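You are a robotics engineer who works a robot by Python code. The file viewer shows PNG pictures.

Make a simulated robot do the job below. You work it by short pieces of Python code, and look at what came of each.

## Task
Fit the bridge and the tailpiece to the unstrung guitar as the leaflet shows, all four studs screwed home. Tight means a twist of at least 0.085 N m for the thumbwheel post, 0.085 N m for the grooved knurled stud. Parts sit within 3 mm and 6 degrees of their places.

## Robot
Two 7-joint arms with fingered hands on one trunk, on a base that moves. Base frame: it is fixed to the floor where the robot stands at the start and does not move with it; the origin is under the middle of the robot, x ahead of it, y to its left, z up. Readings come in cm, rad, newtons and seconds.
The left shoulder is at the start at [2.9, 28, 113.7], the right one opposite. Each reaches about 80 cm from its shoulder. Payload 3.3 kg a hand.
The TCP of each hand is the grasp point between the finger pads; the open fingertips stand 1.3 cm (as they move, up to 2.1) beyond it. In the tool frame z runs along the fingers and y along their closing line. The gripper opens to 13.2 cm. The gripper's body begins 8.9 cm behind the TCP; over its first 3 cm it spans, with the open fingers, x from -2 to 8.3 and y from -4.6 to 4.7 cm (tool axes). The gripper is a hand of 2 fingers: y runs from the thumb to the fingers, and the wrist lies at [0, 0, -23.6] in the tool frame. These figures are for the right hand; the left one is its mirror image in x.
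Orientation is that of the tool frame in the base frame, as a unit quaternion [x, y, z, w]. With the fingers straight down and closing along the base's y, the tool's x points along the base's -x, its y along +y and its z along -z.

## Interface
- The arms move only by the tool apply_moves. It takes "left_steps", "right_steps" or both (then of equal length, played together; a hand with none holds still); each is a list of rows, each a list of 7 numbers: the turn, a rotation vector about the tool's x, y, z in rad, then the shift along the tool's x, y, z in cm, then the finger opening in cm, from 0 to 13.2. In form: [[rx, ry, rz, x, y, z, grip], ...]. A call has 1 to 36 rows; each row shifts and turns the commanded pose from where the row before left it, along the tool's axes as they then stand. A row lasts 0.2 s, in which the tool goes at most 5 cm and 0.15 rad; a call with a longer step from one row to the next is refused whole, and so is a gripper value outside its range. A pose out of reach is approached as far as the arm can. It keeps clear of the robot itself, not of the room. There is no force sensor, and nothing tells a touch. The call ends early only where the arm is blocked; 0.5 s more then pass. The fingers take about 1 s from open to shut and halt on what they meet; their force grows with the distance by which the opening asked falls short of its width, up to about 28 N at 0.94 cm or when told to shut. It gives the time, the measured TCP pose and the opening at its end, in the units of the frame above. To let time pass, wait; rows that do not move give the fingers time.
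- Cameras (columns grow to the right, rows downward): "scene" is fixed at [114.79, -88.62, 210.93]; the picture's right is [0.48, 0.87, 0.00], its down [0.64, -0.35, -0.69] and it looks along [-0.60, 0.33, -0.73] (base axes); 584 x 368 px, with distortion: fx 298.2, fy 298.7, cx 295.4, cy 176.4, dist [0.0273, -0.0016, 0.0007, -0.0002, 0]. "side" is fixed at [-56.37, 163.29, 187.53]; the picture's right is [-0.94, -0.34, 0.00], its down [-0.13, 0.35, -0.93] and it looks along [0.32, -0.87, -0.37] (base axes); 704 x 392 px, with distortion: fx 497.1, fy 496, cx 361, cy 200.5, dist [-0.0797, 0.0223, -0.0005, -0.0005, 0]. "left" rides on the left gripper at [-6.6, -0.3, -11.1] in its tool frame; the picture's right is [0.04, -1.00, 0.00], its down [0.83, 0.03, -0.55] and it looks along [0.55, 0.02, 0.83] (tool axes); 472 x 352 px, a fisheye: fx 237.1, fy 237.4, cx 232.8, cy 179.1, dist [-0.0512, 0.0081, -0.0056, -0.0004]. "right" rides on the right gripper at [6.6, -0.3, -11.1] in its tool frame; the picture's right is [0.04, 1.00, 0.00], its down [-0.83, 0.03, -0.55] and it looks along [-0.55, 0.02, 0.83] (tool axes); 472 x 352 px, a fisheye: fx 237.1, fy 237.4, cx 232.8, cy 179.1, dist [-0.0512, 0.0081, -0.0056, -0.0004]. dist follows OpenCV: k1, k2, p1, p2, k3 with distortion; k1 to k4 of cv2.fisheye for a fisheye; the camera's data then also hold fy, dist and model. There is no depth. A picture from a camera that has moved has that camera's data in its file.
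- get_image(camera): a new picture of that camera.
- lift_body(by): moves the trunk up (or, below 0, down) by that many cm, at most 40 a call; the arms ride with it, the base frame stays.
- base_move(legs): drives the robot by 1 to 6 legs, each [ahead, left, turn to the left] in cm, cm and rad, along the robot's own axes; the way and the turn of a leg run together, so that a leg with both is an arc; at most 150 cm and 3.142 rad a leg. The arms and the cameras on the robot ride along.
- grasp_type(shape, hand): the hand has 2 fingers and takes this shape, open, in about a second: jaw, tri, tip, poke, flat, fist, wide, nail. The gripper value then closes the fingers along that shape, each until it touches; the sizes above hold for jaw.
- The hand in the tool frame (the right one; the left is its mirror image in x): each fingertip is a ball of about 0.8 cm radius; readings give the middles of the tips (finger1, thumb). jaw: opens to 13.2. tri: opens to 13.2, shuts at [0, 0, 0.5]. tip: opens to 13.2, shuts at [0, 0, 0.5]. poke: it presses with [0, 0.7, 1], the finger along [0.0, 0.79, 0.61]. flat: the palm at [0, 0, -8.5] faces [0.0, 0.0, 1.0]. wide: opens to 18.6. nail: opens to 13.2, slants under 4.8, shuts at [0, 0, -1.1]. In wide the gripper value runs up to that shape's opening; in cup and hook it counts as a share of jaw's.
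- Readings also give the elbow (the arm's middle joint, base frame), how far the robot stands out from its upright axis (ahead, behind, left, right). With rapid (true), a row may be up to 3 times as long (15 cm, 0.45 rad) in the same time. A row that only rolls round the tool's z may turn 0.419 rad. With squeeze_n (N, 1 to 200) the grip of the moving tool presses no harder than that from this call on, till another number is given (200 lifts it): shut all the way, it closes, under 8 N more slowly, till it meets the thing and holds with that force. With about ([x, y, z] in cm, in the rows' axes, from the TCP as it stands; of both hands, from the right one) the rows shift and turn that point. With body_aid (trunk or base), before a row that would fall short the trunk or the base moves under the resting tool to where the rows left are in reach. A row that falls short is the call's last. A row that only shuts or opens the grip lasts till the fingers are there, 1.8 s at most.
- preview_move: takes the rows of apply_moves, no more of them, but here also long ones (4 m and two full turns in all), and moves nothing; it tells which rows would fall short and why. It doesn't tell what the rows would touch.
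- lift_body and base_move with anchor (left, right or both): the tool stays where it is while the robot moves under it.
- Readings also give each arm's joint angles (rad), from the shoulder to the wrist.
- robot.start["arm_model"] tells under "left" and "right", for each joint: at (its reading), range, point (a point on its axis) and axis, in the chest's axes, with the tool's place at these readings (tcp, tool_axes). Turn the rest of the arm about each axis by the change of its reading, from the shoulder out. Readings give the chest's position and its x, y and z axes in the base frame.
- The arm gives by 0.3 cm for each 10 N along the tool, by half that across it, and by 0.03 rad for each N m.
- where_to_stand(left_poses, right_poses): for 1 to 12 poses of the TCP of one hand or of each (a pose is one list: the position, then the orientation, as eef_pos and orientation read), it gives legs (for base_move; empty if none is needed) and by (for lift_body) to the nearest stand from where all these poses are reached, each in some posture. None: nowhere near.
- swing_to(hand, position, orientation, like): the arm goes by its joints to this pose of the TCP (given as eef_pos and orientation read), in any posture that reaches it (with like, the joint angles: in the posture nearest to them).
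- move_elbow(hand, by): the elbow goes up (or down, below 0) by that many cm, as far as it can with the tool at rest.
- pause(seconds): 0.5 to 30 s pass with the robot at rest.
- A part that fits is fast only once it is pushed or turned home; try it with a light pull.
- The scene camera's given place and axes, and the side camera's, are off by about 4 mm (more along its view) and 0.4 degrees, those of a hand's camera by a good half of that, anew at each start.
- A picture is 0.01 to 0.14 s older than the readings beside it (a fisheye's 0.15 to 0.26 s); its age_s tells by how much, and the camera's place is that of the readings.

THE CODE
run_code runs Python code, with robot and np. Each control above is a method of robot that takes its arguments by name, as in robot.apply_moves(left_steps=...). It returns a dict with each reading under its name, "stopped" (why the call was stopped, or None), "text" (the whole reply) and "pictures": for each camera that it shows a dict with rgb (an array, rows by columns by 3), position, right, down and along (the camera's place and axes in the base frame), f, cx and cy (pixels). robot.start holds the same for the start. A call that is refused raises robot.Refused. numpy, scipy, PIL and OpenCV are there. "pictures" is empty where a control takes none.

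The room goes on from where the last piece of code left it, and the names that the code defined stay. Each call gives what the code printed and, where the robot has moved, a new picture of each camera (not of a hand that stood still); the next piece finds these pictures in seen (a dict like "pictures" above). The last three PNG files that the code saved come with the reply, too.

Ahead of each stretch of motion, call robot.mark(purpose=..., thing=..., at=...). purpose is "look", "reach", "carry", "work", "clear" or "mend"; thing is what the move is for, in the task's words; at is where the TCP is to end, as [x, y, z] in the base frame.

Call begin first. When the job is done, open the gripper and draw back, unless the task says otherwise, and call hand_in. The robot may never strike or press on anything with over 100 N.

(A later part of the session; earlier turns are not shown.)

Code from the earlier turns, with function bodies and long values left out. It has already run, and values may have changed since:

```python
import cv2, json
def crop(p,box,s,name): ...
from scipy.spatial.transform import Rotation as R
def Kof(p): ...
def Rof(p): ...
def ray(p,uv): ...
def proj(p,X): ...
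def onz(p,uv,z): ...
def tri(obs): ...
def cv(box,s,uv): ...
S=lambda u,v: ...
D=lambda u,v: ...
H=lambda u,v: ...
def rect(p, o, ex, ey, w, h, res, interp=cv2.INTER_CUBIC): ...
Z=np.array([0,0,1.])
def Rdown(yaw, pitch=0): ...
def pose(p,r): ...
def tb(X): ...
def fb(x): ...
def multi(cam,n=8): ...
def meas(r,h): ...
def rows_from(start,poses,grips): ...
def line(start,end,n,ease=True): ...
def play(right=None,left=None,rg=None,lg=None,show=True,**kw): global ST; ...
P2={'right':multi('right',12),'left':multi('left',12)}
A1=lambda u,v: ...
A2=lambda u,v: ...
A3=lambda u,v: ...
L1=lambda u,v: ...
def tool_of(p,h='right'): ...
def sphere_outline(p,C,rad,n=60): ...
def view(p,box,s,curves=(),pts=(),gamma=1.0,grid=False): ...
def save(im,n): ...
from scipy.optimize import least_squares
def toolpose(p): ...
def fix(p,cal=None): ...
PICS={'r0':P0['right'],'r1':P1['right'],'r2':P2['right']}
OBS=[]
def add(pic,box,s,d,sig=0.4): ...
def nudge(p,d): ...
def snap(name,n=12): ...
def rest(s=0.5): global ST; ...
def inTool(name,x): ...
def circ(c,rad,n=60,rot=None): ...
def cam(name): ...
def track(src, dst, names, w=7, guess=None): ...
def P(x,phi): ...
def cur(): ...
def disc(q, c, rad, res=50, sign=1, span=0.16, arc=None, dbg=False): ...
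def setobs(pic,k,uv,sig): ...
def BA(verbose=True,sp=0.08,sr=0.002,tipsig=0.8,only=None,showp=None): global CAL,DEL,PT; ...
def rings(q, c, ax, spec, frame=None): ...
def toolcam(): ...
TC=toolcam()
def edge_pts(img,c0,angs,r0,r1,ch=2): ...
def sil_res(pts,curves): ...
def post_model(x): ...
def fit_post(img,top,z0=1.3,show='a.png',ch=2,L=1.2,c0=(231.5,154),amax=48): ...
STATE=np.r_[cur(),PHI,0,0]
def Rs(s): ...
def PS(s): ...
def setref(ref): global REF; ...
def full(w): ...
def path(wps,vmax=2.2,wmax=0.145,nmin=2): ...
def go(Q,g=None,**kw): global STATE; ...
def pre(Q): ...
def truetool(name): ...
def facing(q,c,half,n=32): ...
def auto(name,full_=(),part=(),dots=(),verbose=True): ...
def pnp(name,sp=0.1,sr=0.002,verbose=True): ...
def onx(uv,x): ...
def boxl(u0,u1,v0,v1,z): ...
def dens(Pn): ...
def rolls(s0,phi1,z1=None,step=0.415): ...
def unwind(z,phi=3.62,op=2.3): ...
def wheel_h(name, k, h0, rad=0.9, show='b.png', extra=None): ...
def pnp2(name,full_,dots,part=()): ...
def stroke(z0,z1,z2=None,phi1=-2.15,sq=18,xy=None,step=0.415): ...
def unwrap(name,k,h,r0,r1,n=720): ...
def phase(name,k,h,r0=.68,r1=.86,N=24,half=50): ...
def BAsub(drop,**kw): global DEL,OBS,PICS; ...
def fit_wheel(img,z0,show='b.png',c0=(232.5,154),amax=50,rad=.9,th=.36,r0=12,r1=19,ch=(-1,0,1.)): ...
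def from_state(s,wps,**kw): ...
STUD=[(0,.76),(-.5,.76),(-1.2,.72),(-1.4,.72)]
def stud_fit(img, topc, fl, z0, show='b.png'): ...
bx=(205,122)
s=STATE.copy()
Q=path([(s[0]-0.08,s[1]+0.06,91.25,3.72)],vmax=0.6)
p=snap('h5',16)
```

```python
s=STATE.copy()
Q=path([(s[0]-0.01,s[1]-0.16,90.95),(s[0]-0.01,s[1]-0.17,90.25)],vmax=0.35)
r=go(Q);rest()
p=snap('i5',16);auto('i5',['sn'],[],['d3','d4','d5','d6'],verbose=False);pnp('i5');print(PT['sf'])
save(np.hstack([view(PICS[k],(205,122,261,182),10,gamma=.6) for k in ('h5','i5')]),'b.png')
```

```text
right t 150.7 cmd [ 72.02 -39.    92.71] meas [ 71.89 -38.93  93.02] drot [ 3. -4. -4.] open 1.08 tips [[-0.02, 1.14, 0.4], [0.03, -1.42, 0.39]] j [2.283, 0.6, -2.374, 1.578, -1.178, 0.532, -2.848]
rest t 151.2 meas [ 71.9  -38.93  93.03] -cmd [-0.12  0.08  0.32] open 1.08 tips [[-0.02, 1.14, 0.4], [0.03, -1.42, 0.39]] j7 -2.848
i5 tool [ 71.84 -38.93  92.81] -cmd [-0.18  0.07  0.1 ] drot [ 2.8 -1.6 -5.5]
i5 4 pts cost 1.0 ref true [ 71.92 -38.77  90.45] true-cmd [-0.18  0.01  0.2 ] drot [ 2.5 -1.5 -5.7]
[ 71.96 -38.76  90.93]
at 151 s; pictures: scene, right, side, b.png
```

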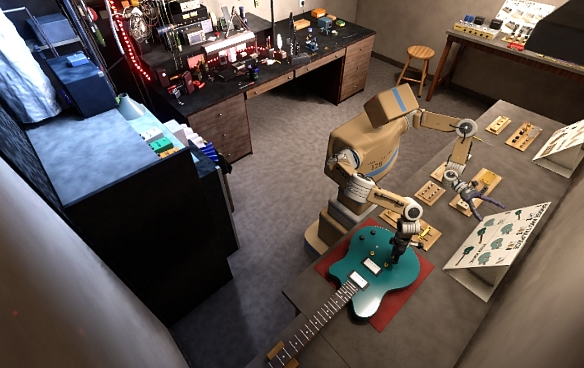

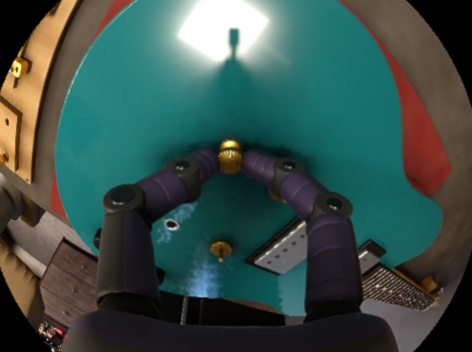

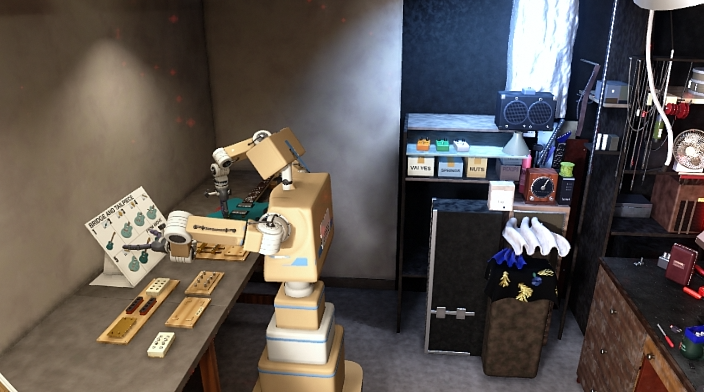

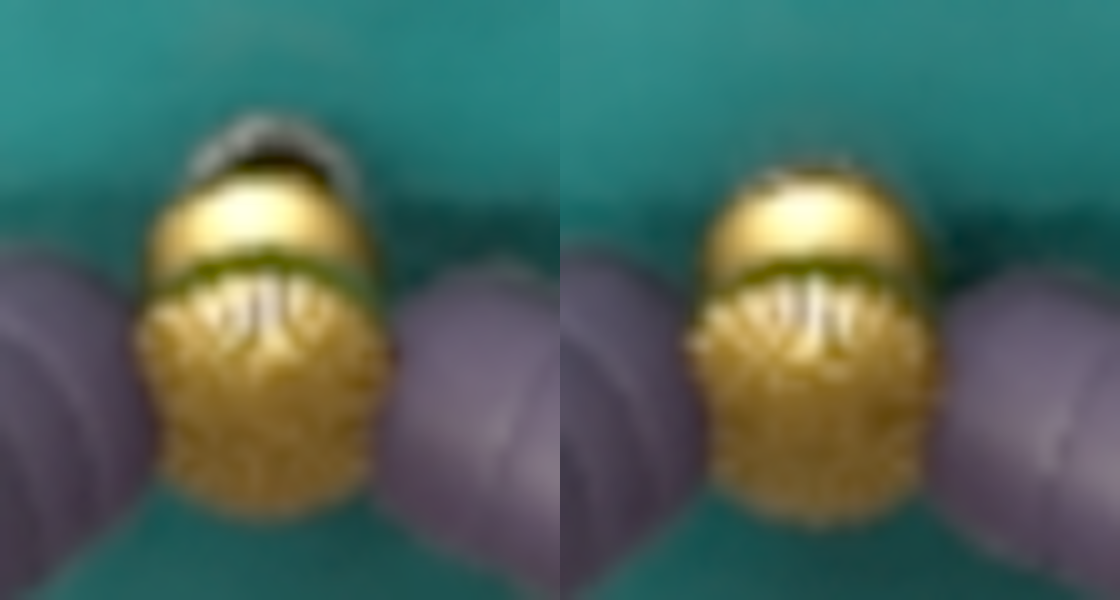

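```python
def axis_h(name,k,px):
    q=cam(name);d=tb(ray(q,px));o=tb(q['position'])
    s=((PT[k]-o)[:2]@d[:2])/(d[:2]@d[:2]);X=o+s*d
    return X-PT[k]
X=axis_h('i5','sf',cv(bx,10,(257,399)));print('head top',X,inTool('i5',PT['sf']+X))
robot.mark(purpose="work",thing="grooved knurled stud",at=[float(a) for a in fb([72.0,-38.8,92.4])])
ref=inTool('i5',PT['sf']+[0,0,X[2]]);setref([ref[0],ref[1],0]);s=STATE.copy();print(s)
s[:2]=[72.11,-38.80]
Q=[s+[0,0,-.1,-.1,0,0],s+[0,0,-.18,-.25,0,0]]
Q+=rolls(Q[-1],s[3]-5.7,s[2]-0.26,step=0.36)
try: r=go(Q)
except robot.Refused as e: print('refused',e)
```

```text
head top [ 0.  -0.   1.9] [ 0.24 -0.12  0.08]
[ 72.15 -38.77  92.71   3.72   0.     0.  ]
right t 155.2 cmd [ 72.13 -39.06  92.45] meas [ 71.91 -39.12  92.69] drot [ 3. -1. -5.] open 1.09 tips [[0.0, 1.06, 0.46], [0.03, -1.42, 0.39]] j [2.185, 0.651, -2.178, 1.527, -1.351, 0.45, 2.777]
at 155 s; pictures: scene, right, left, side
```

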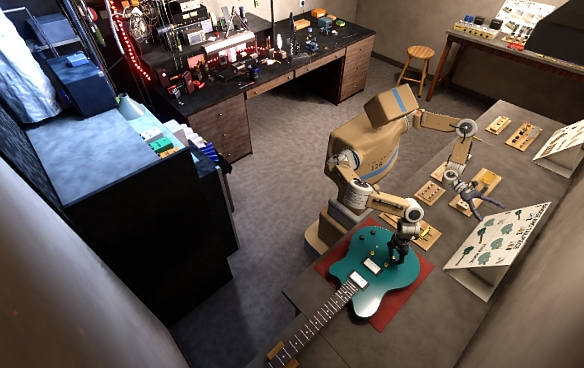

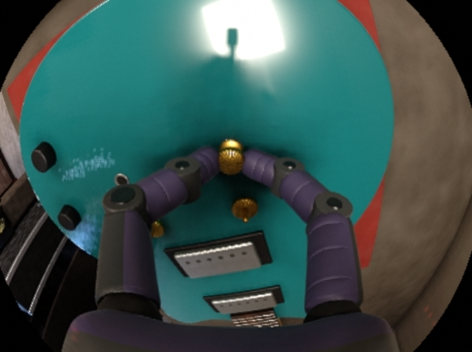

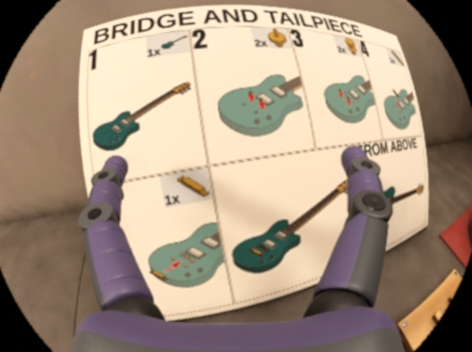

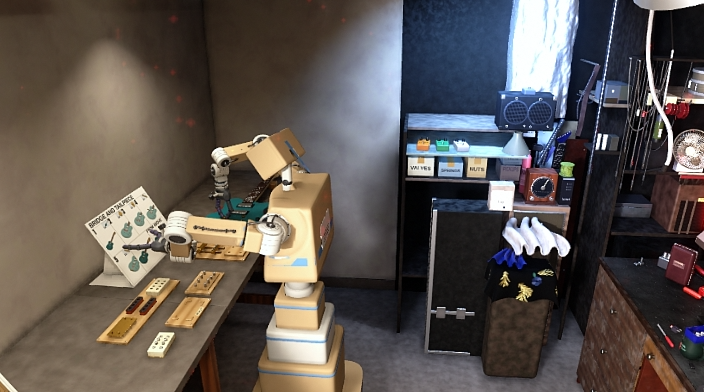

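```python
setref([0,0,0]);s=STATE.copy()
AX=np.array([72.11,-38.83])
Q=[s.copy(),np.r_[AX,92.65,s[3]+0.14,0,0]]
Q+=rolls(Q[-1],3.72,92.70)
r=go(Q,g=2.3);rest()
p=snap('w1',16);auto('w1',['sn'],[],['d3','d4','d5','d6'],verbose=False);pnp('w1');h=wheel_h('w1','sf',1.79,rad=.76);print(phase('w1','sf',h,.55,.72))
q=cam('w1');c=fb(PT['sf']+[0,0,h])
save(np.hstack([view(q,(195,125,270,200),8,rings(q,c,Z,STUD),gamma=.6),view(q,(195,125,270,200),8,gamma=.6)]),'b.png')
```

```text
right t 159.5 cmd [ 72.11 -38.83  92.7 ] meas [ 72.   -38.87  92.67] drot [ 3. -4.  1.] open 2.35 tips [[-0.02, 1.85, 0.47], [0.06, -2.02, 0.54]] j [2.278, 0.597, -2.368, 1.574, -1.178, 0.529, -2.85]
rest t 160.0 meas [ 72.   -38.86  92.68] -cmd [-0.11 -0.03 -0.02] open 2.35 tips [[-0.02, 1.85, 0.47], [0.06, -2.02, 0.54]] j7 -2.845
w1 tool [ 72.02 -38.85  92.75] -cmd [-0.09 -0.02  0.05] drot [ 1.1 -3.2 -6.9]
w1 5 pts cost 1.0 ref true [ 72.   -38.87  92.72] true-cmd [-0.11 -0.04  0.02] drot [ 2.  -3.1 -6.3]
w1 top height 1.836 side offset [ 0.02 -0.02] r 0.742 rms 0.011
(np.float64(0.11624119528932465), np.float64(11.790444449692037))
at 160 s; pictures: scene, right, left, side, b.png
```

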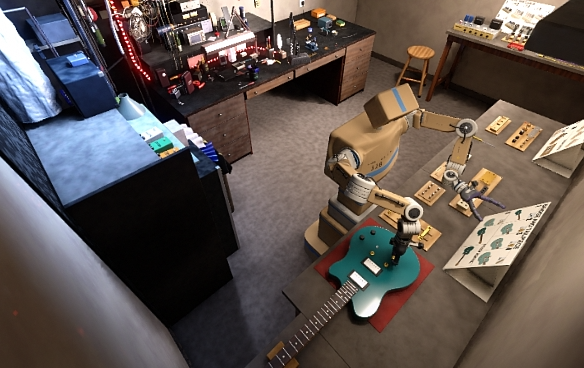

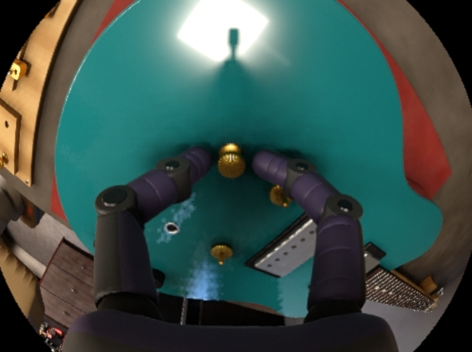

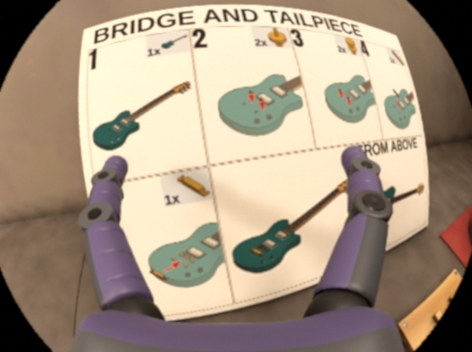

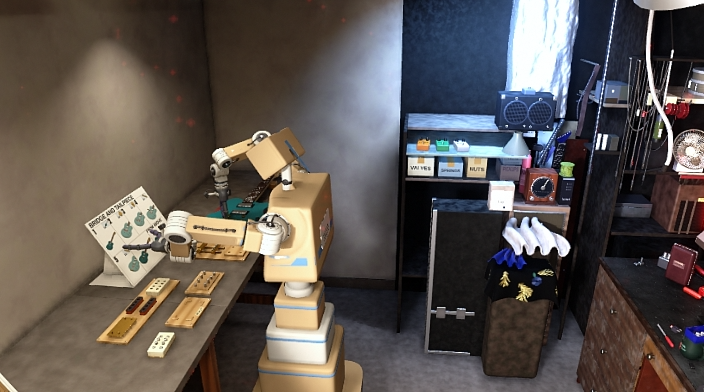

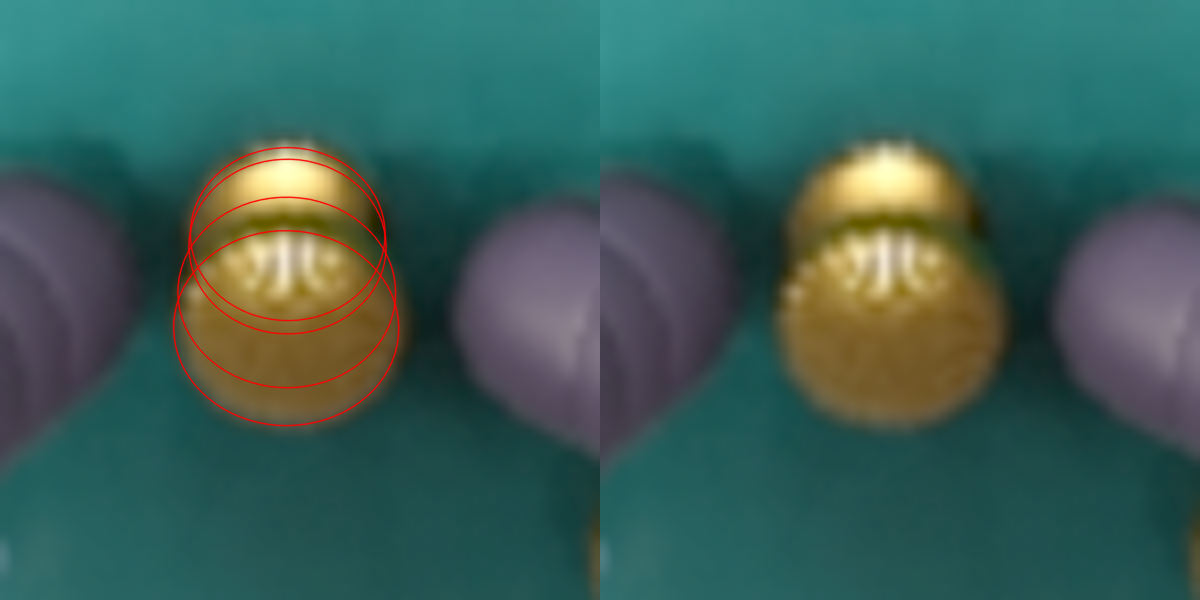

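```python
AX=np.array([72.08,-38.77])
zs=[92.80,92.66,92.55,92.44]
for i in range(3):
    stroke(zs[i],zs[i]-.04,zs[i]-.14,phi1=-2.05,sq=10,xy=AX)
    unwind(zs[i+1],phi=3.72)
rest()
p=snap('w2',16);auto('w2',['sn'],[],['d3','d4','d5','d6'],verbose=False);pnp('w2');h=wheel_h('w2','sf',1.52,rad=.75);print(phase('w2','sf',h,.55,.72))
q=cam('w2');c=fb(PT['sf']+[0,0,h])
save(np.hstack([view(q,(195,125,270,200),8,rings(q,c,Z,STUD),gamma=.6),view(q,(195,125,270,200),8,gamma=.6)]),'b.png')
for nm,k,hh in (('r5','stud_nr',0),('s1','stud_nr',0)):
    im=unwrap(nm,k,0,.55,.7).astype(float).mean(2).mean(0);F=np.abs(np.fft.rfft(im));print(nm,15+F[15:45].argmax())
```

```text
right t 164.5 cmd [ 72.08 -38.77  92.66] meas [ 71.93 -38.72  92.69] drot [  3.   3. -12.] open 1.12 tips [[0.03, 1.3, 0.48], [0.0, -1.29, 0.59]] j [2.185, 0.646, -2.171, 1.527, -1.356, 0.456, 2.859]
right t 168.7 cmd [ 72.08 -38.77  92.66] meas [ 72.02 -38.85  92.73] drot [2. 2. 1.] open 2.17 tips [[-0.05, 1.87, 0.57], [-0.13, -1.93, 0.48]] j [2.292, 0.586, -2.391, 1.576, -1.162, 0.545, -2.845]
right t 172.8 cmd [ 72.08 -38.77  92.52] meas [ 72.03 -38.68  92.54] drot [ 3.  3. -6.] open 1.07 tips [[0.03, 1.27, 0.49], [-0.01, -1.26, 0.5]] j [2.176, 0.642, -2.18, 1.529, -1.34, 0.45, 2.862]
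right t 176.9 cmd [ 72.08 -38.77  92.55] meas [ 71.87 -38.75  92.58] drot [ 1. -6. -2.] open 2.17 tips [[-0.01, 1.9, 0.5], [-0.03, -2.02, 0.42]] j [2.283, 0.593, -2.375, 1.581, -1.171, 0.527, -2.841]
right t 180.9 cmd [ 72.08 -38.77  92.41] meas [ 71.93 -38.75  92.47] drot [ 7. -1. -6.] open 0.96 tips [[-0.02, 1.29, 0.45], [0.05, -1.37, 0.46]] j [2.173, 0.651, -2.173, 1.532, -1.34, 0.443, 2.862]
right t 185.2 cmd [ 72.08 -38.77  92.44] meas [ 71.94 -38.76  92.5 ] drot [-0.  2. -8.] open 2.35 tips [[-0.02, 1.95, 0.49], [0.04, -1.92, 0.48]] j [2.285, 0.588, -2.384, 1.578, -1.164, 0.538, -2.836]
rest t 185.7 meas [ 71.91 -38.75  92.5 ] -cmd [-0.17  0.02  0.06] open 2.35 tips [[-0.02, 1.95, 0.49], [0.04, -1.92, 0.48]] j7 -2.833
w2 tool [ 72.   -38.76  92.53] -cmd [-0.08  0.01  0.09] drot [ 0.6  0.4 -8.7]
w2 4 pts cost 0.4 ref true [ 71.97 -38.71  92.54] true-cmd [-0.11  0.06  0.1 ] drot [ 0.6  0.5 -9. ]
w2 top height 1.416 side offset [-0.  0.] r 0.753 rms 0.01
(np.float64(0.0860452012743202), np.float64(11.130878819195319))
r5 24
s1 25
at 186 s; pictures: scene, side, b.png
```

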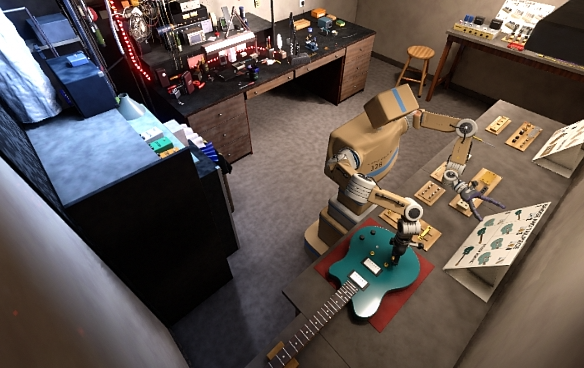

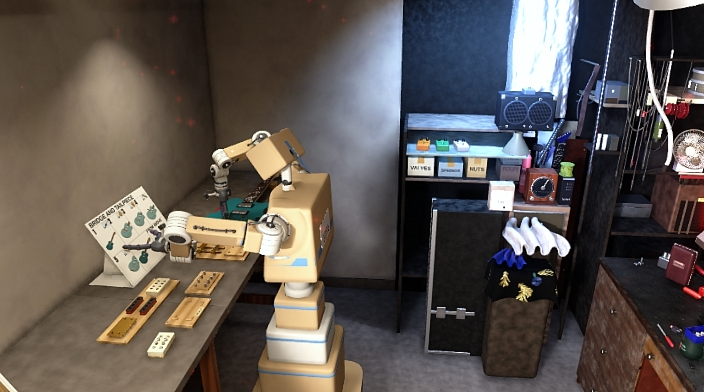

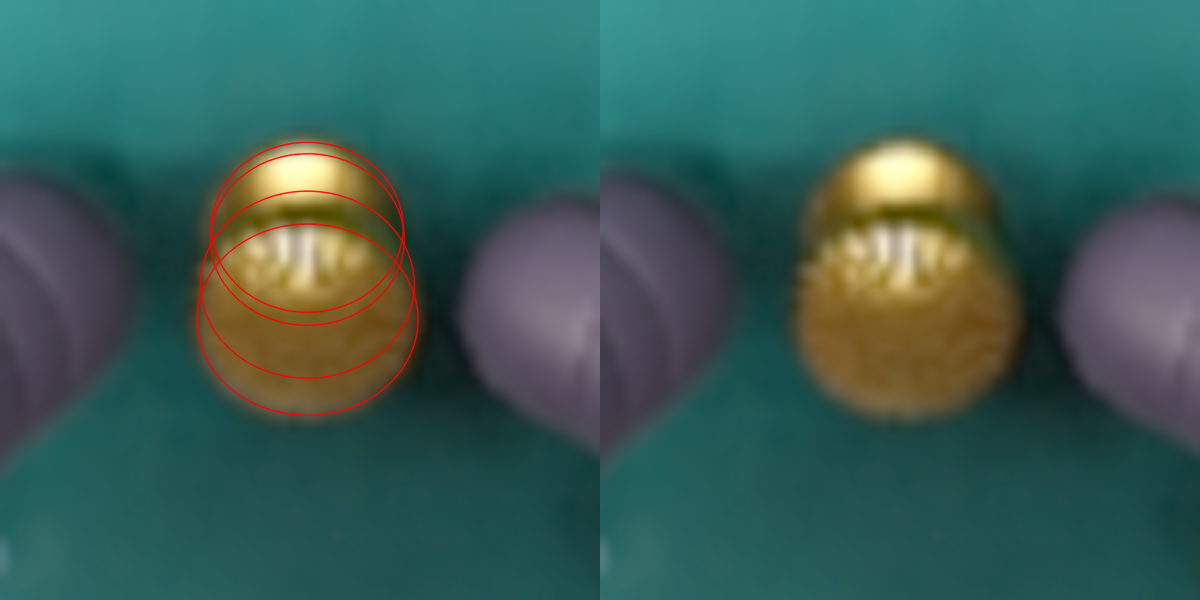

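```python
AX=np.array([72.08,-38.80])
stroke(92.38,92.33,92.27,phi1=-0.6,sq=20,xy=AX);rest()
p=snap('w3',16)
save(view(p,(60,20,420,280),3.3,gamma=.8),'a.png')
```

```text
right t 189.4 cmd [ 72.08 -38.8   92.27] meas [ 72.19 -39.14  92.16] drot [  0.  -4. -12.] open 0.58 tips [[0.06, 0.22, 0.1], [-0.06, -0.62, 0.2]] j [2.183, 0.644, -2.199, 1.539, -1.319, 0.443, 1.424]
rest t 189.9 meas [ 72.12 -39.1   92.45] -cmd [ 0.04 -0.3   0.18] open 0.0 tips [[0.04, 0.55, 0.54], [-0.01, -0.67, 0.46]] j7 1.422
w3 tool [ 72.35 -39.    92.44] -cmd [ 0.27 -0.2   0.17] drot [ -2.8  -6.7 -11.1]
at 190 s; pictures: scene, right, left, side, a.png
```

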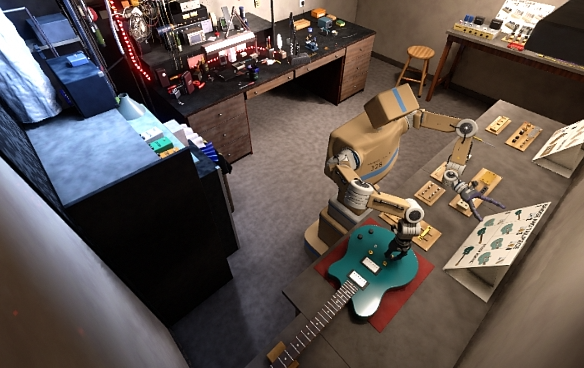

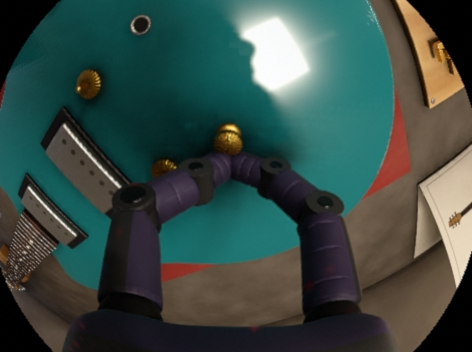

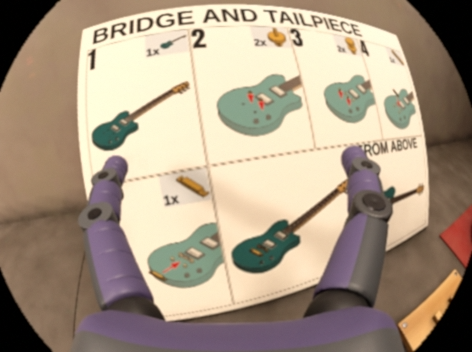

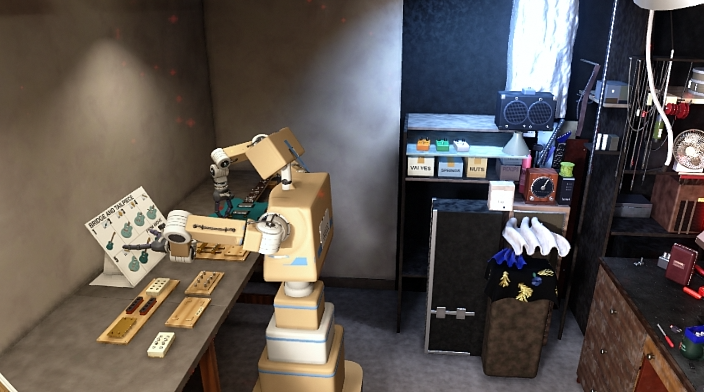

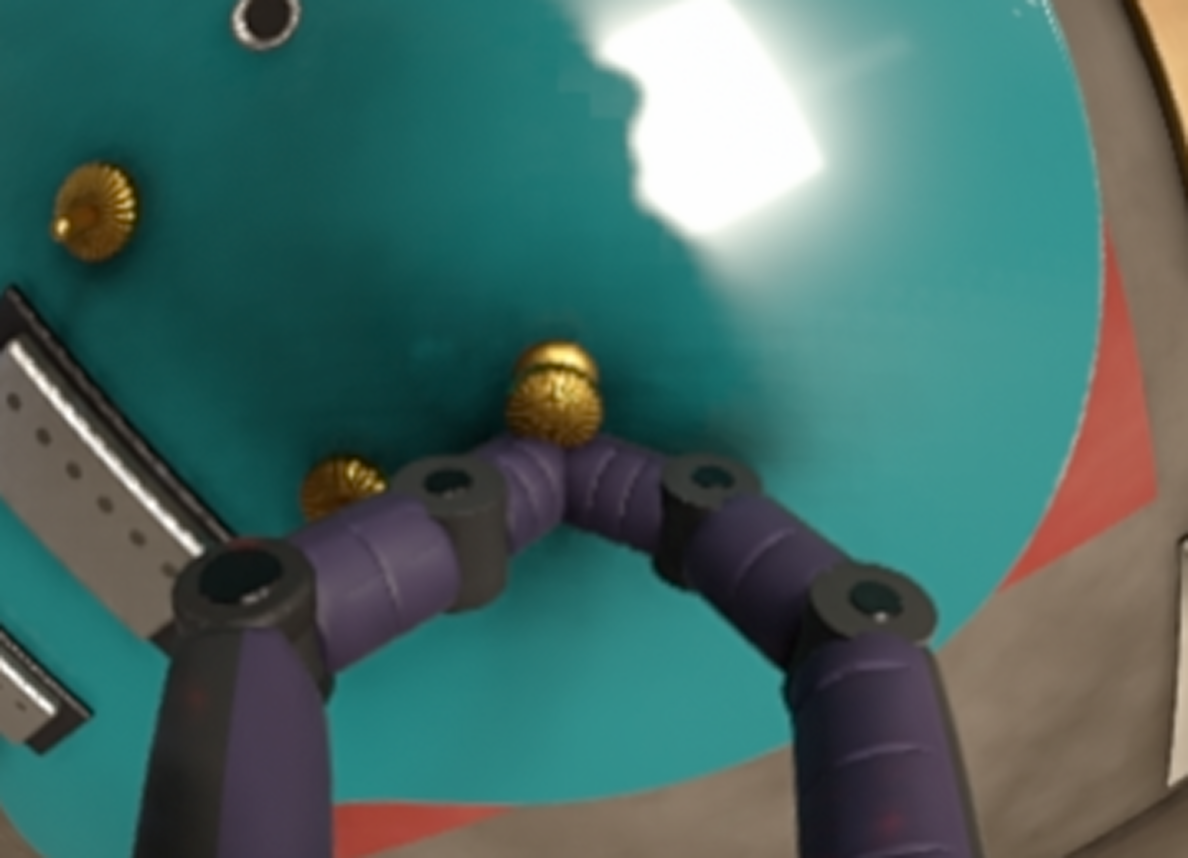

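```python
G0={k:PT[k].copy() for k in ('pf','pn','sf','sn','d1','d2','d3','d4','d5','d6','ring_n','ring_f','k1','k2') if k in PT}
GC=np.array([67.87,-41.0,0])
G0['wf']=G0['pf']+[0,0,.52];G0['wn']=G0['pn']+[0,0,.52];G0['hf']=G0['sf']+[0,0,1.38];G0['hn']=G0['sn']+[0,0,1.38]
GP=np.zeros(3)
def gpts(gp):
    Rg=R.from_euler('z',gp[2]);return {k:GC+Rg.apply(v-GC)+[gp[0],gp[1],0] for k,v in G0.items()}
def relocate(names,sp=0.08,sr=0.002):
    global GP
    data=[]
    for nm in names:
        ob=[(k,uv,s) for p,k,uv,s in OBS if p==nm and k in G0]
        data.append((dict(PICS[nm],_tool=toolpose(PICS[nm])),ob))
    def f(x):
        g=gpts(x[:3]);out=[]
        for i,(b,ob) in enumerate(data):
            d=x[3+6*i:9+6*i];q=fix(nudge(b,d))
            out+=[d[:3]/sp,d[3:]/sr,((proj(q,fb(np.array([g[k] for k,_,_ in ob])))-np.array([o[1] for o in ob]))/np.array([o[2] for o in ob])[:,None]).ravel()]
        return np.concatenate(out)
    s=least_squares(f,np.r_[GP,np.zeros(6*len(names))],x_scale='jac');GP=s.x[:3];PT.update(gpts(GP))
    for i,nm in enumerate(names): DEL[nm]=s.x[3+6*i:9+6*i]
    print('guitar shift',GP[:2],'turn deg',round(np.degrees(GP[2]),2),'cost',round(s.cost,1),{k:PT[k].round(2).tolist() for k in ('pf','pn','sf','sn')})
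add('w3',(60,20),3.3,{'sn':(265,17),'wn':(95,212),'hf':(555,411),'d6':(13,401),'d5':(43,435),'d4':(74,470),'d3':(105,504),'d2':(137,538),'d1':(169,570),'ring_n':(13,286)},0.5)
relocate(['w3'])
print(inTool('w3',PT['hf']))
save(np.vstack([view(P2['scene'],(250,205,450,368),3.5),view(multi('scene',8),(250,205,450,368),3.5)]),'a.png')
```

```text
guitar shift [-0.73  0.08] turn deg 2.03 cost 7.4 {'pf': [70.91, -43.03, 90.91], 'pn': [63.53, -43.26, 90.92], 'sf': [71.15, -38.54, 90.93], 'sn': [62.98, -38.8, 90.93]}
[ 1.25 -0.31  0.07]
at 190 s; pictures: a.png
```

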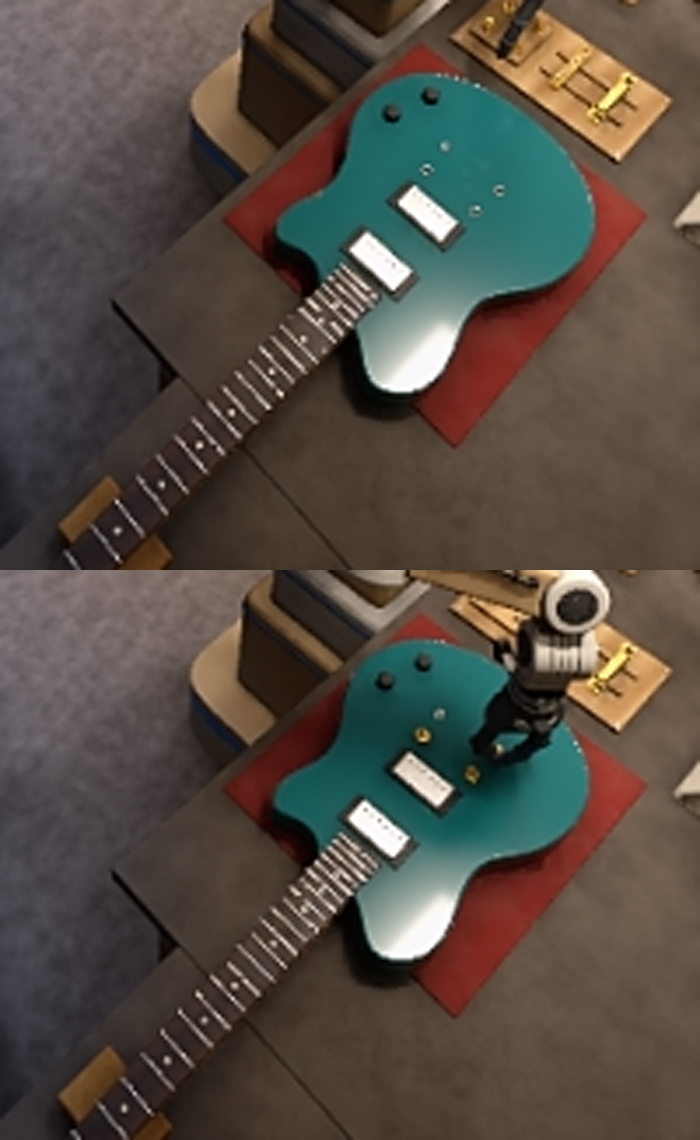

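```python
robot.mark(purpose="mend",thing="grooved knurled stud",at=[float(a) for a in fb([71.15,-38.54,92.5])])
s=STATE.copy()
Q=[s+[0.1,-0.07,0.05,0,0,0],s+[0.1,-0.07,0.05,0,0,0]]+from_state(s+[0.1,-0.07,0.05,0,0,0],[(71.24,-38.56,92.40,-0.6)],vmax=0.45)
r=go(Q,g=2.3);rest()
p=snap('w4',16);auto('w4',['sn'],[],['d2','d3','d4','d5','d6'])
save(view(p,(60,0,420,260),3.3,gamma=.8),'a.png')
```

```text
right t 191.5 cmd [ 71.24 -38.56  92.4 ] meas [ 71.07 -38.55  92.33] drot [ 3.  1. -6.] open 2.38 tips [[-0.02, 2.03, 0.59], [0.03, -1.95, 0.45]] j [2.192, 0.665, -2.182, 1.595, -1.328, 0.436, 1.454]
rest t 192.0 meas [ 71.07 -38.56  92.34] -cmd [-0.17  0.   -0.06] open 2.38 tips [[-0.02, 2.03, 0.59], [0.03, -1.95, 0.45]] j7 1.452
w4 tool [ 71.13 -38.37  92.35] -cmd [-0.11  0.19 -0.05] drot [ 1.2  2.5 -7.3]
sn [-0.02  0.18  0.  ] 0.438 0.02
d2 [0.14 0.   0.  ] 0.415 0.07
d3 [-0.1  0.2  0. ] 0.207 0.01
d4 [-0.08  0.2   0.  ] 0.203 0.008
d5 [-0.07  0.21  0.  ] 0.202 0.008
d6 [-0.05  0.19  0.  ] 0.2 0.011
at 192 s; pictures: scene, right, left, side, a.png
```

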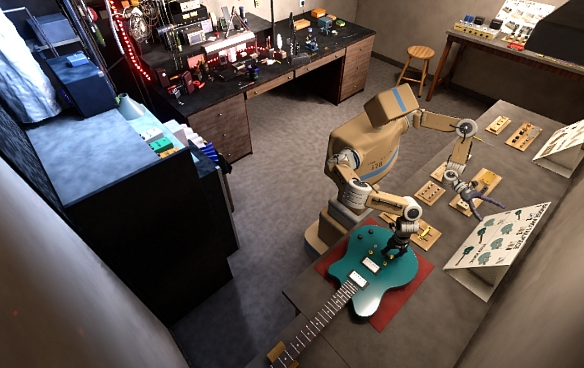

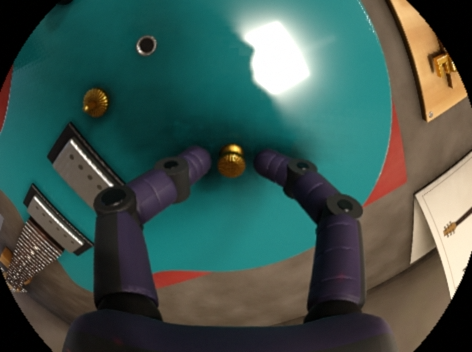

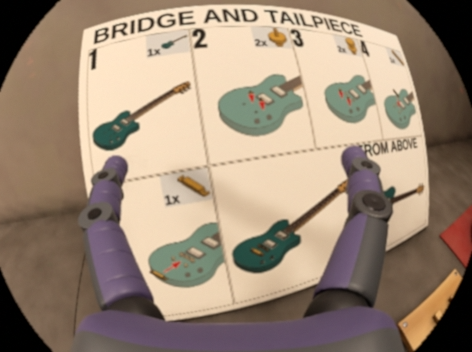

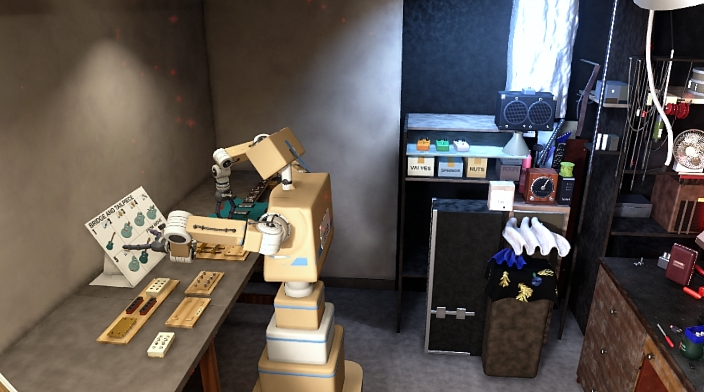

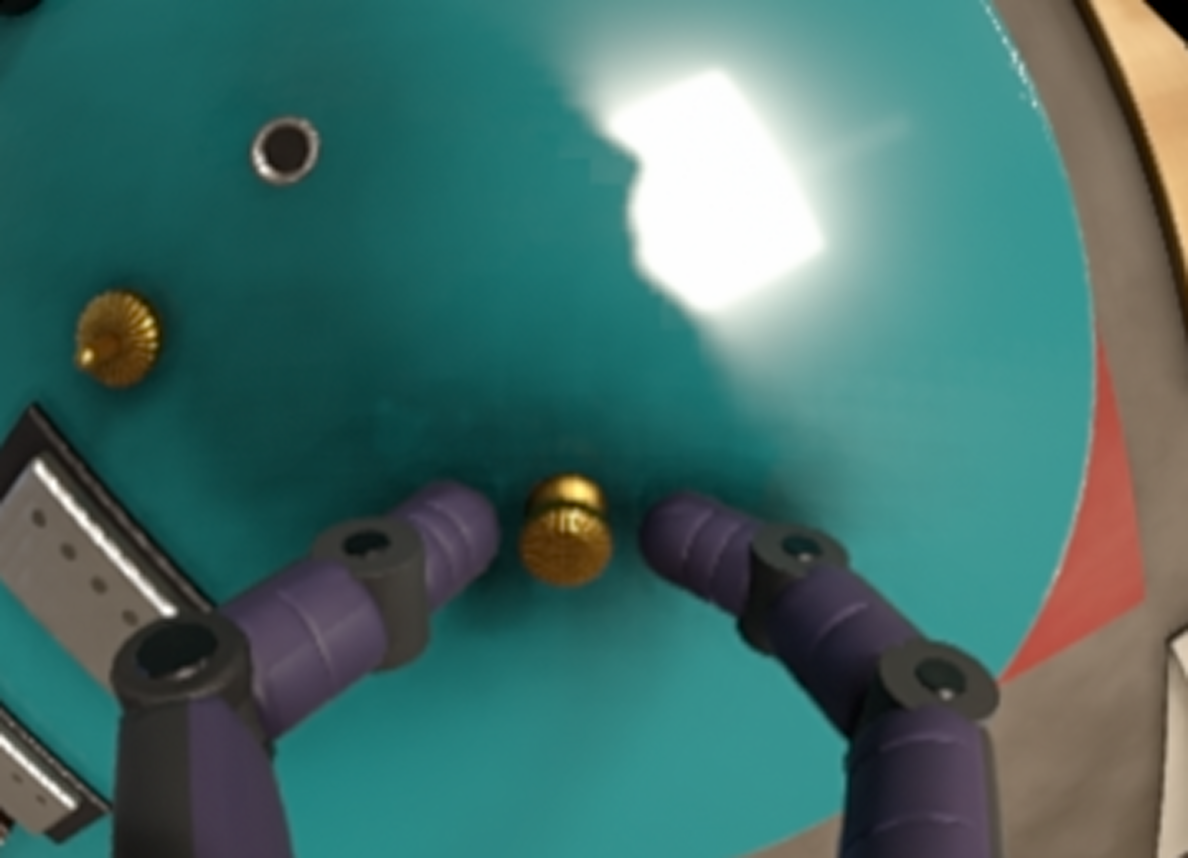

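```python
add('w4',(60,0),3.3,{'wn':(118,339),'hf':(566,546),'ring_n':(33,404)},0.5)
relocate(['w3','w4']);pnp('w4')
h=wheel_h('w4','sf',1.42,rad=.75);print(phase('w4','sf',h,.55,.72),inTool('w4',PT['sf']+[0,0,1.38]))
wheel_h('w4','pn',.55)
```

```text
guitar shift [-0.75  0.15] turn deg 1.9 cost 16.5 {'pf': [70.88, -42.97, 90.91], 'pn': [63.5, -43.18, 90.92], 'sf': [71.14, -38.48, 90.93], 'sn': [62.97, -38.72, 90.93]}
w4 8 pts cost 8.2 ref true [ 71.15 -38.43  92.42] true-cmd [-0.09  0.13  0.02] drot [ 2.   2.4 -6.2]
w4 top height 1.409 side offset [-0.01 -0.02] r 0.75 rms 0.011
(np.float64(0.05194138457784792), np.float64(4.857843507332247)) [-0.02 -0.05  0.11]
w4 top height 0.625 side offset [ 0. -0.] r 0.887 rms 0.034
at 192 s; pictures: none, as the robot has not moved
```

```python
s=STATE.copy();s[:3]+=[-0.01,-0.05,0.05]
r=go([s,s],g=[1.9,0.0],squeeze_n=17);rest()
p=snap('w5',24);auto('w5',['sn'],[],['d3','d4','d5','d6'],verbose=False);pnp('w5');print(phase('w5','sf',1.4,.55,.72))
r=go([s+[0,0,0,-.13,0,0],s+[0,0,0,-.26,0,0],s+[0,0,0,-.393,0,0]]);rest()
p=snap('w6',24);auto('w6',['sn'],[],['d3','d4','d5','d6'],verbose=False);pnp('w6');print(phase('w6','sf',1.4,.55,.72))
save(np.hstack([view(PICS[k],(202,130,262,190),7,gamma=.6) for k in ('w4','w5','w6')]),'b.png')
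ims=[cv2.resize(np.roll(unwrap(k,'sf',1.4,.35,.78),0,1),None,fx=1.8,fy=3) for k in ('w4','w5','w6')]
save(np.vstack(ims),'a.png')
```

```text
right t 193.5 cmd [ 71.23 -38.61  92.45] meas [ 71.06 -38.58  92.29] drot [ 3.  1. -6.] open 1.02 tips [[-0.04, 1.24, 0.44], [0.03, -1.32, 0.43]] j [2.192, 0.665, -2.183, 1.595, -1.328, 0.436, 1.452]
rest t 194.0 meas [ 71.06 -38.58  92.29] -cmd [-0.17  0.03 -0.16] open 1.02 tips [[-0.04, 1.24, 0.44], [0.03, -1.32, 0.43]] j7 1.452
w5 tool [ 71.12 -38.38  92.31] -cmd [-0.11  0.23 -0.14] drot [ 1.1  2.8 -7.3]
w5 5 pts cost 2.5 ref true [ 71.14 -38.45  92.37] true-cmd [-0.09  0.16 -0.08] drot [ 1.5  3.1 -5.4]
(np.float64(0.044339923315001466), np.float64(4.094773422773688))
right t 195.1 cmd [ 71.23 -38.61  92.45] meas [ 71.08 -38.55  92.32] drot [ 1.  2. -3.] open 1.02 tips [[-0.04, 1.24, 0.44], [0.03, -1.32, 0.43]] j [2.201, 0.663, -2.199, 1.599, -1.314, 0.443, 1.85]
rest t 195.6 meas [ 71.08 -38.55  92.33] -cmd [-0.15  0.06 -0.12] open 1.02 tips [[-0.04, 1.24, 0.44], [0.03, -1.32, 0.43]] j7 1.848
w6 tool [ 71.14 -38.5   92.38] -cmd [-0.09  0.11 -0.07] drot [ 2.2 -1.1 -4.7]
w6 2 pts cost 0.7 ref true [ 71.16 -38.43  92.4 ] true-cmd [-0.07  0.18 -0.05] drot [ 2.5 -0.9 -3.7]
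(np.float64(0.03437093389046391), np.float64(5.11141743502457))
at 196 s; pictures: scene, right, left, side, b.png, a.png
```

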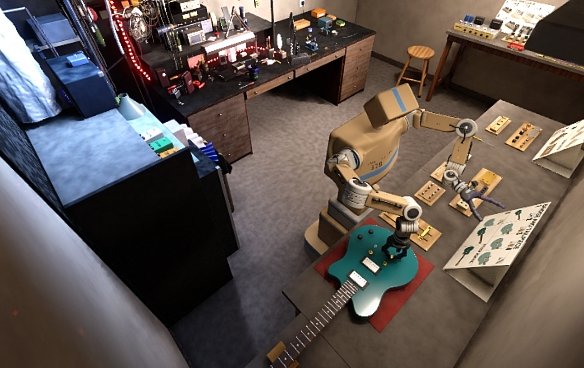

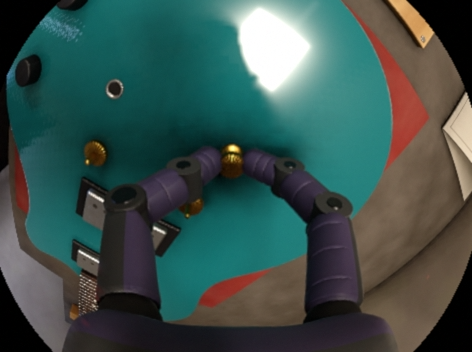

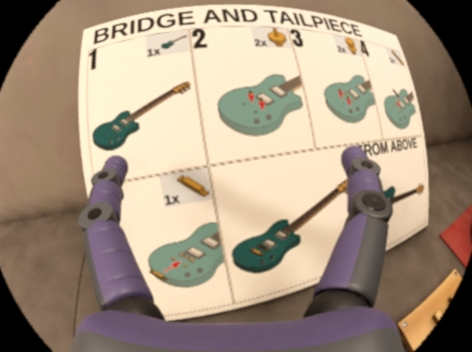

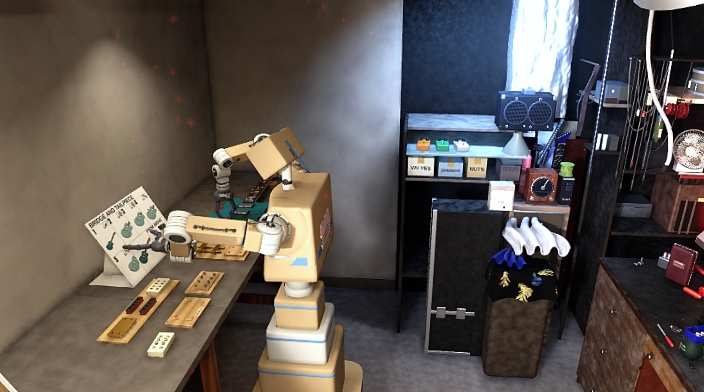

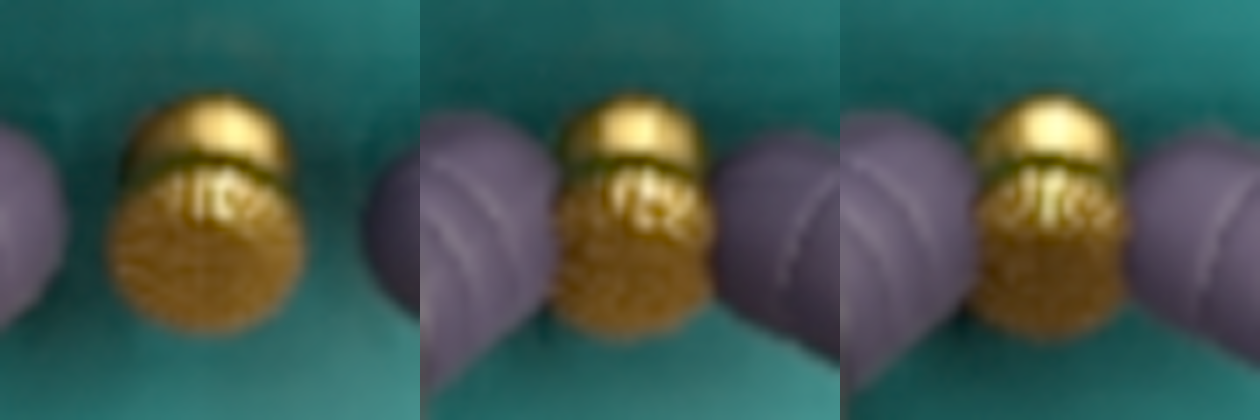

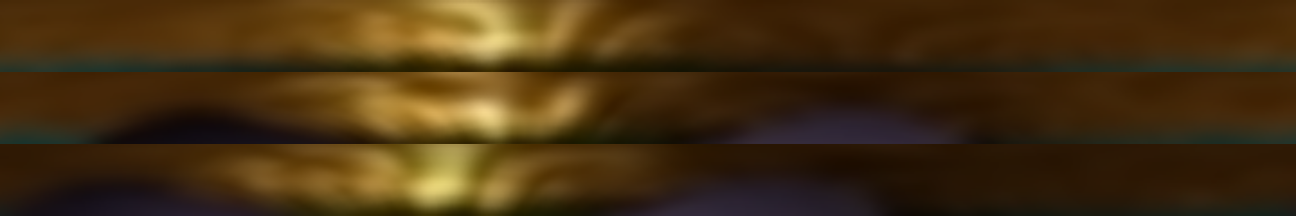

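```python
robot.mark(purpose="reach",thing="grooved knurled stud",at=[float(a) for a in fb([55.42,-16.71,89.4])])
s=STATE.copy()
Q=[s]+from_state(s,[(s[0],s[1],93.6,s[3]+.02),(s[0]-0.4,s[1]+0.6,95.0,s[3]+.15),(66.5,-32,96,-0.3),(57.5,-19.6,94.3,0.85),(55.5,-16.75,91.1,1.2)],vmax=3.5)
print(len(Q))
r=go(Q,g=2.6);rest()
p=snap('s3',16)
save(view(p,(100,0,400,240),4,gamma=.8),'a.png')
```

```text
19
right t 200.9 cmd [ 55.5  -16.75  91.1 ] meas [ 55.52 -16.65  91.  ] drot [-2. -5. -1.] open 2.64 tips [[0.01, 2.11, 0.53], [-0.04, -2.13, 0.51]] j [2.25, 0.225, -1.918, 2.269, -1.03, 0.347, 0.838]
rest t 201.4 meas [ 55.53 -16.66  91.  ] -cmd [ 0.03  0.09 -0.1 ] open 2.64 tips [[0.01, 2.11, 0.53], [-0.04, -2.13, 0.51]] j7 0.838
s3 tool [ 55.59 -16.73  91.03] -cmd [ 0.09  0.02 -0.07] drot [-1.2 -3.  -4.5]
at 201 s; pictures: scene, right, left, side, a.png
```

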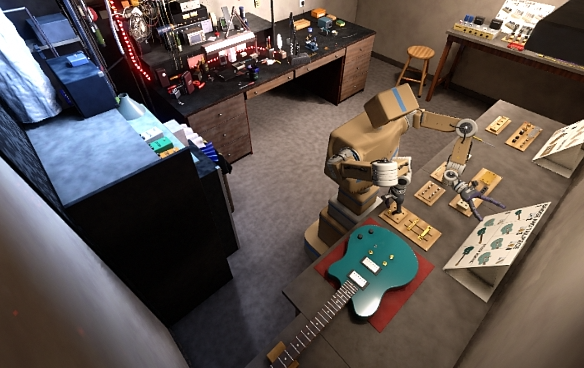

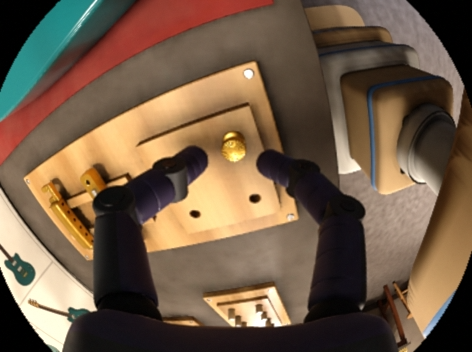

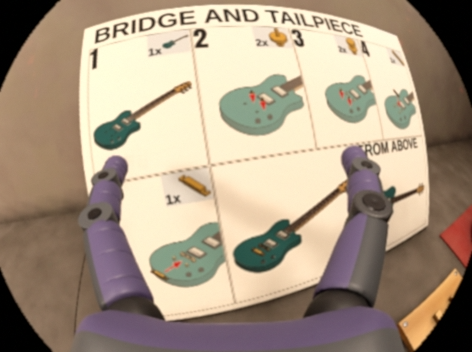

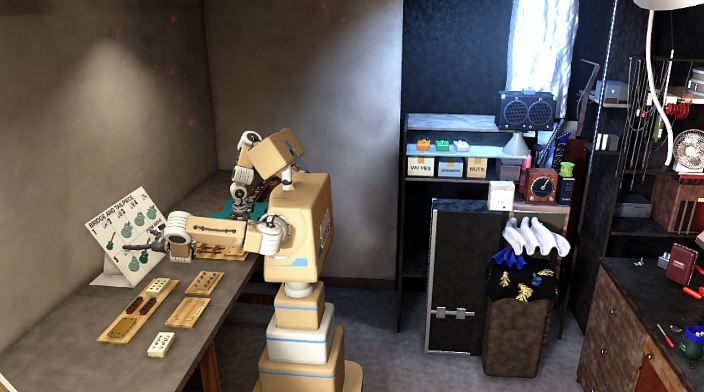

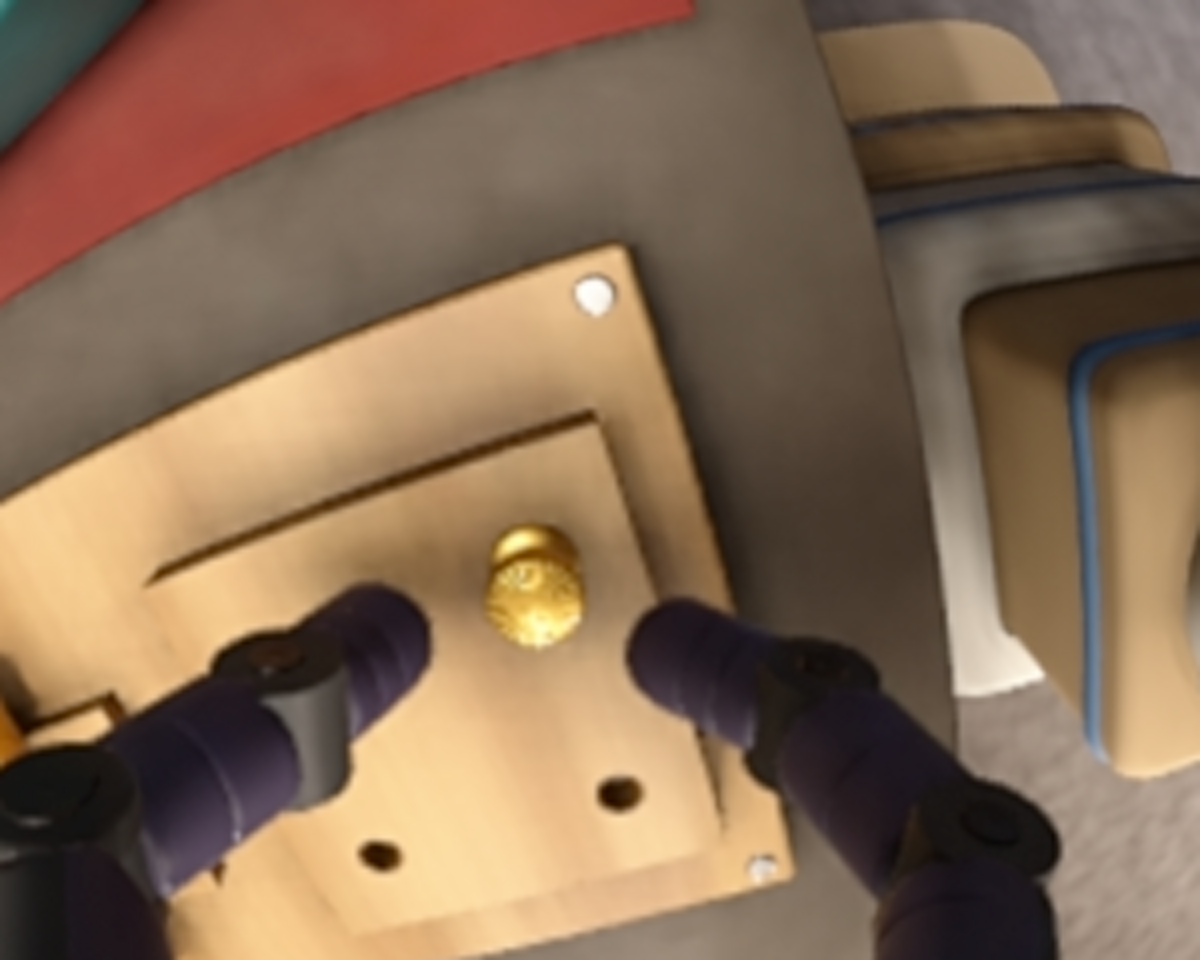

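```python
PT['hole_nl']=np.array([55.43,-11.72,88.0]);PT['hole_fl']=np.array([60.42,-11.73,88.0])
add('s3',(100,0),4,{'scr_nr':(595,294),'blk_nr':(596,423),'blk_fr':(144,588),'stud_nr':(535,601),'hole_nl':(620,793),'hole_fl':(380,856),'scr_nl':(762,868)},0.35)
pnp('s3');print(inTool('s3',PT['stud_nr']),PT['stud_nr'])
q=cam('s3');c=fb(PT['stud_nr'])
save(np.hstack([view(q,(204,115,264,175),10,rings(q,c,Z,STUD),gamma=.8),view(q,(204,115,264,175),10,gamma=.8)]),'b.png')
```

```text
s3 7 pts cost 3.2 ref true [ 55.52 -16.65  91.1 ] true-cmd [ 0.02  0.1  -0.  ] drot [-1.2 -3.1 -3.4]
[0.1  0.08 1.78] [ 55.42 -16.71  89.31]
at 201 s; pictures: b.png
```

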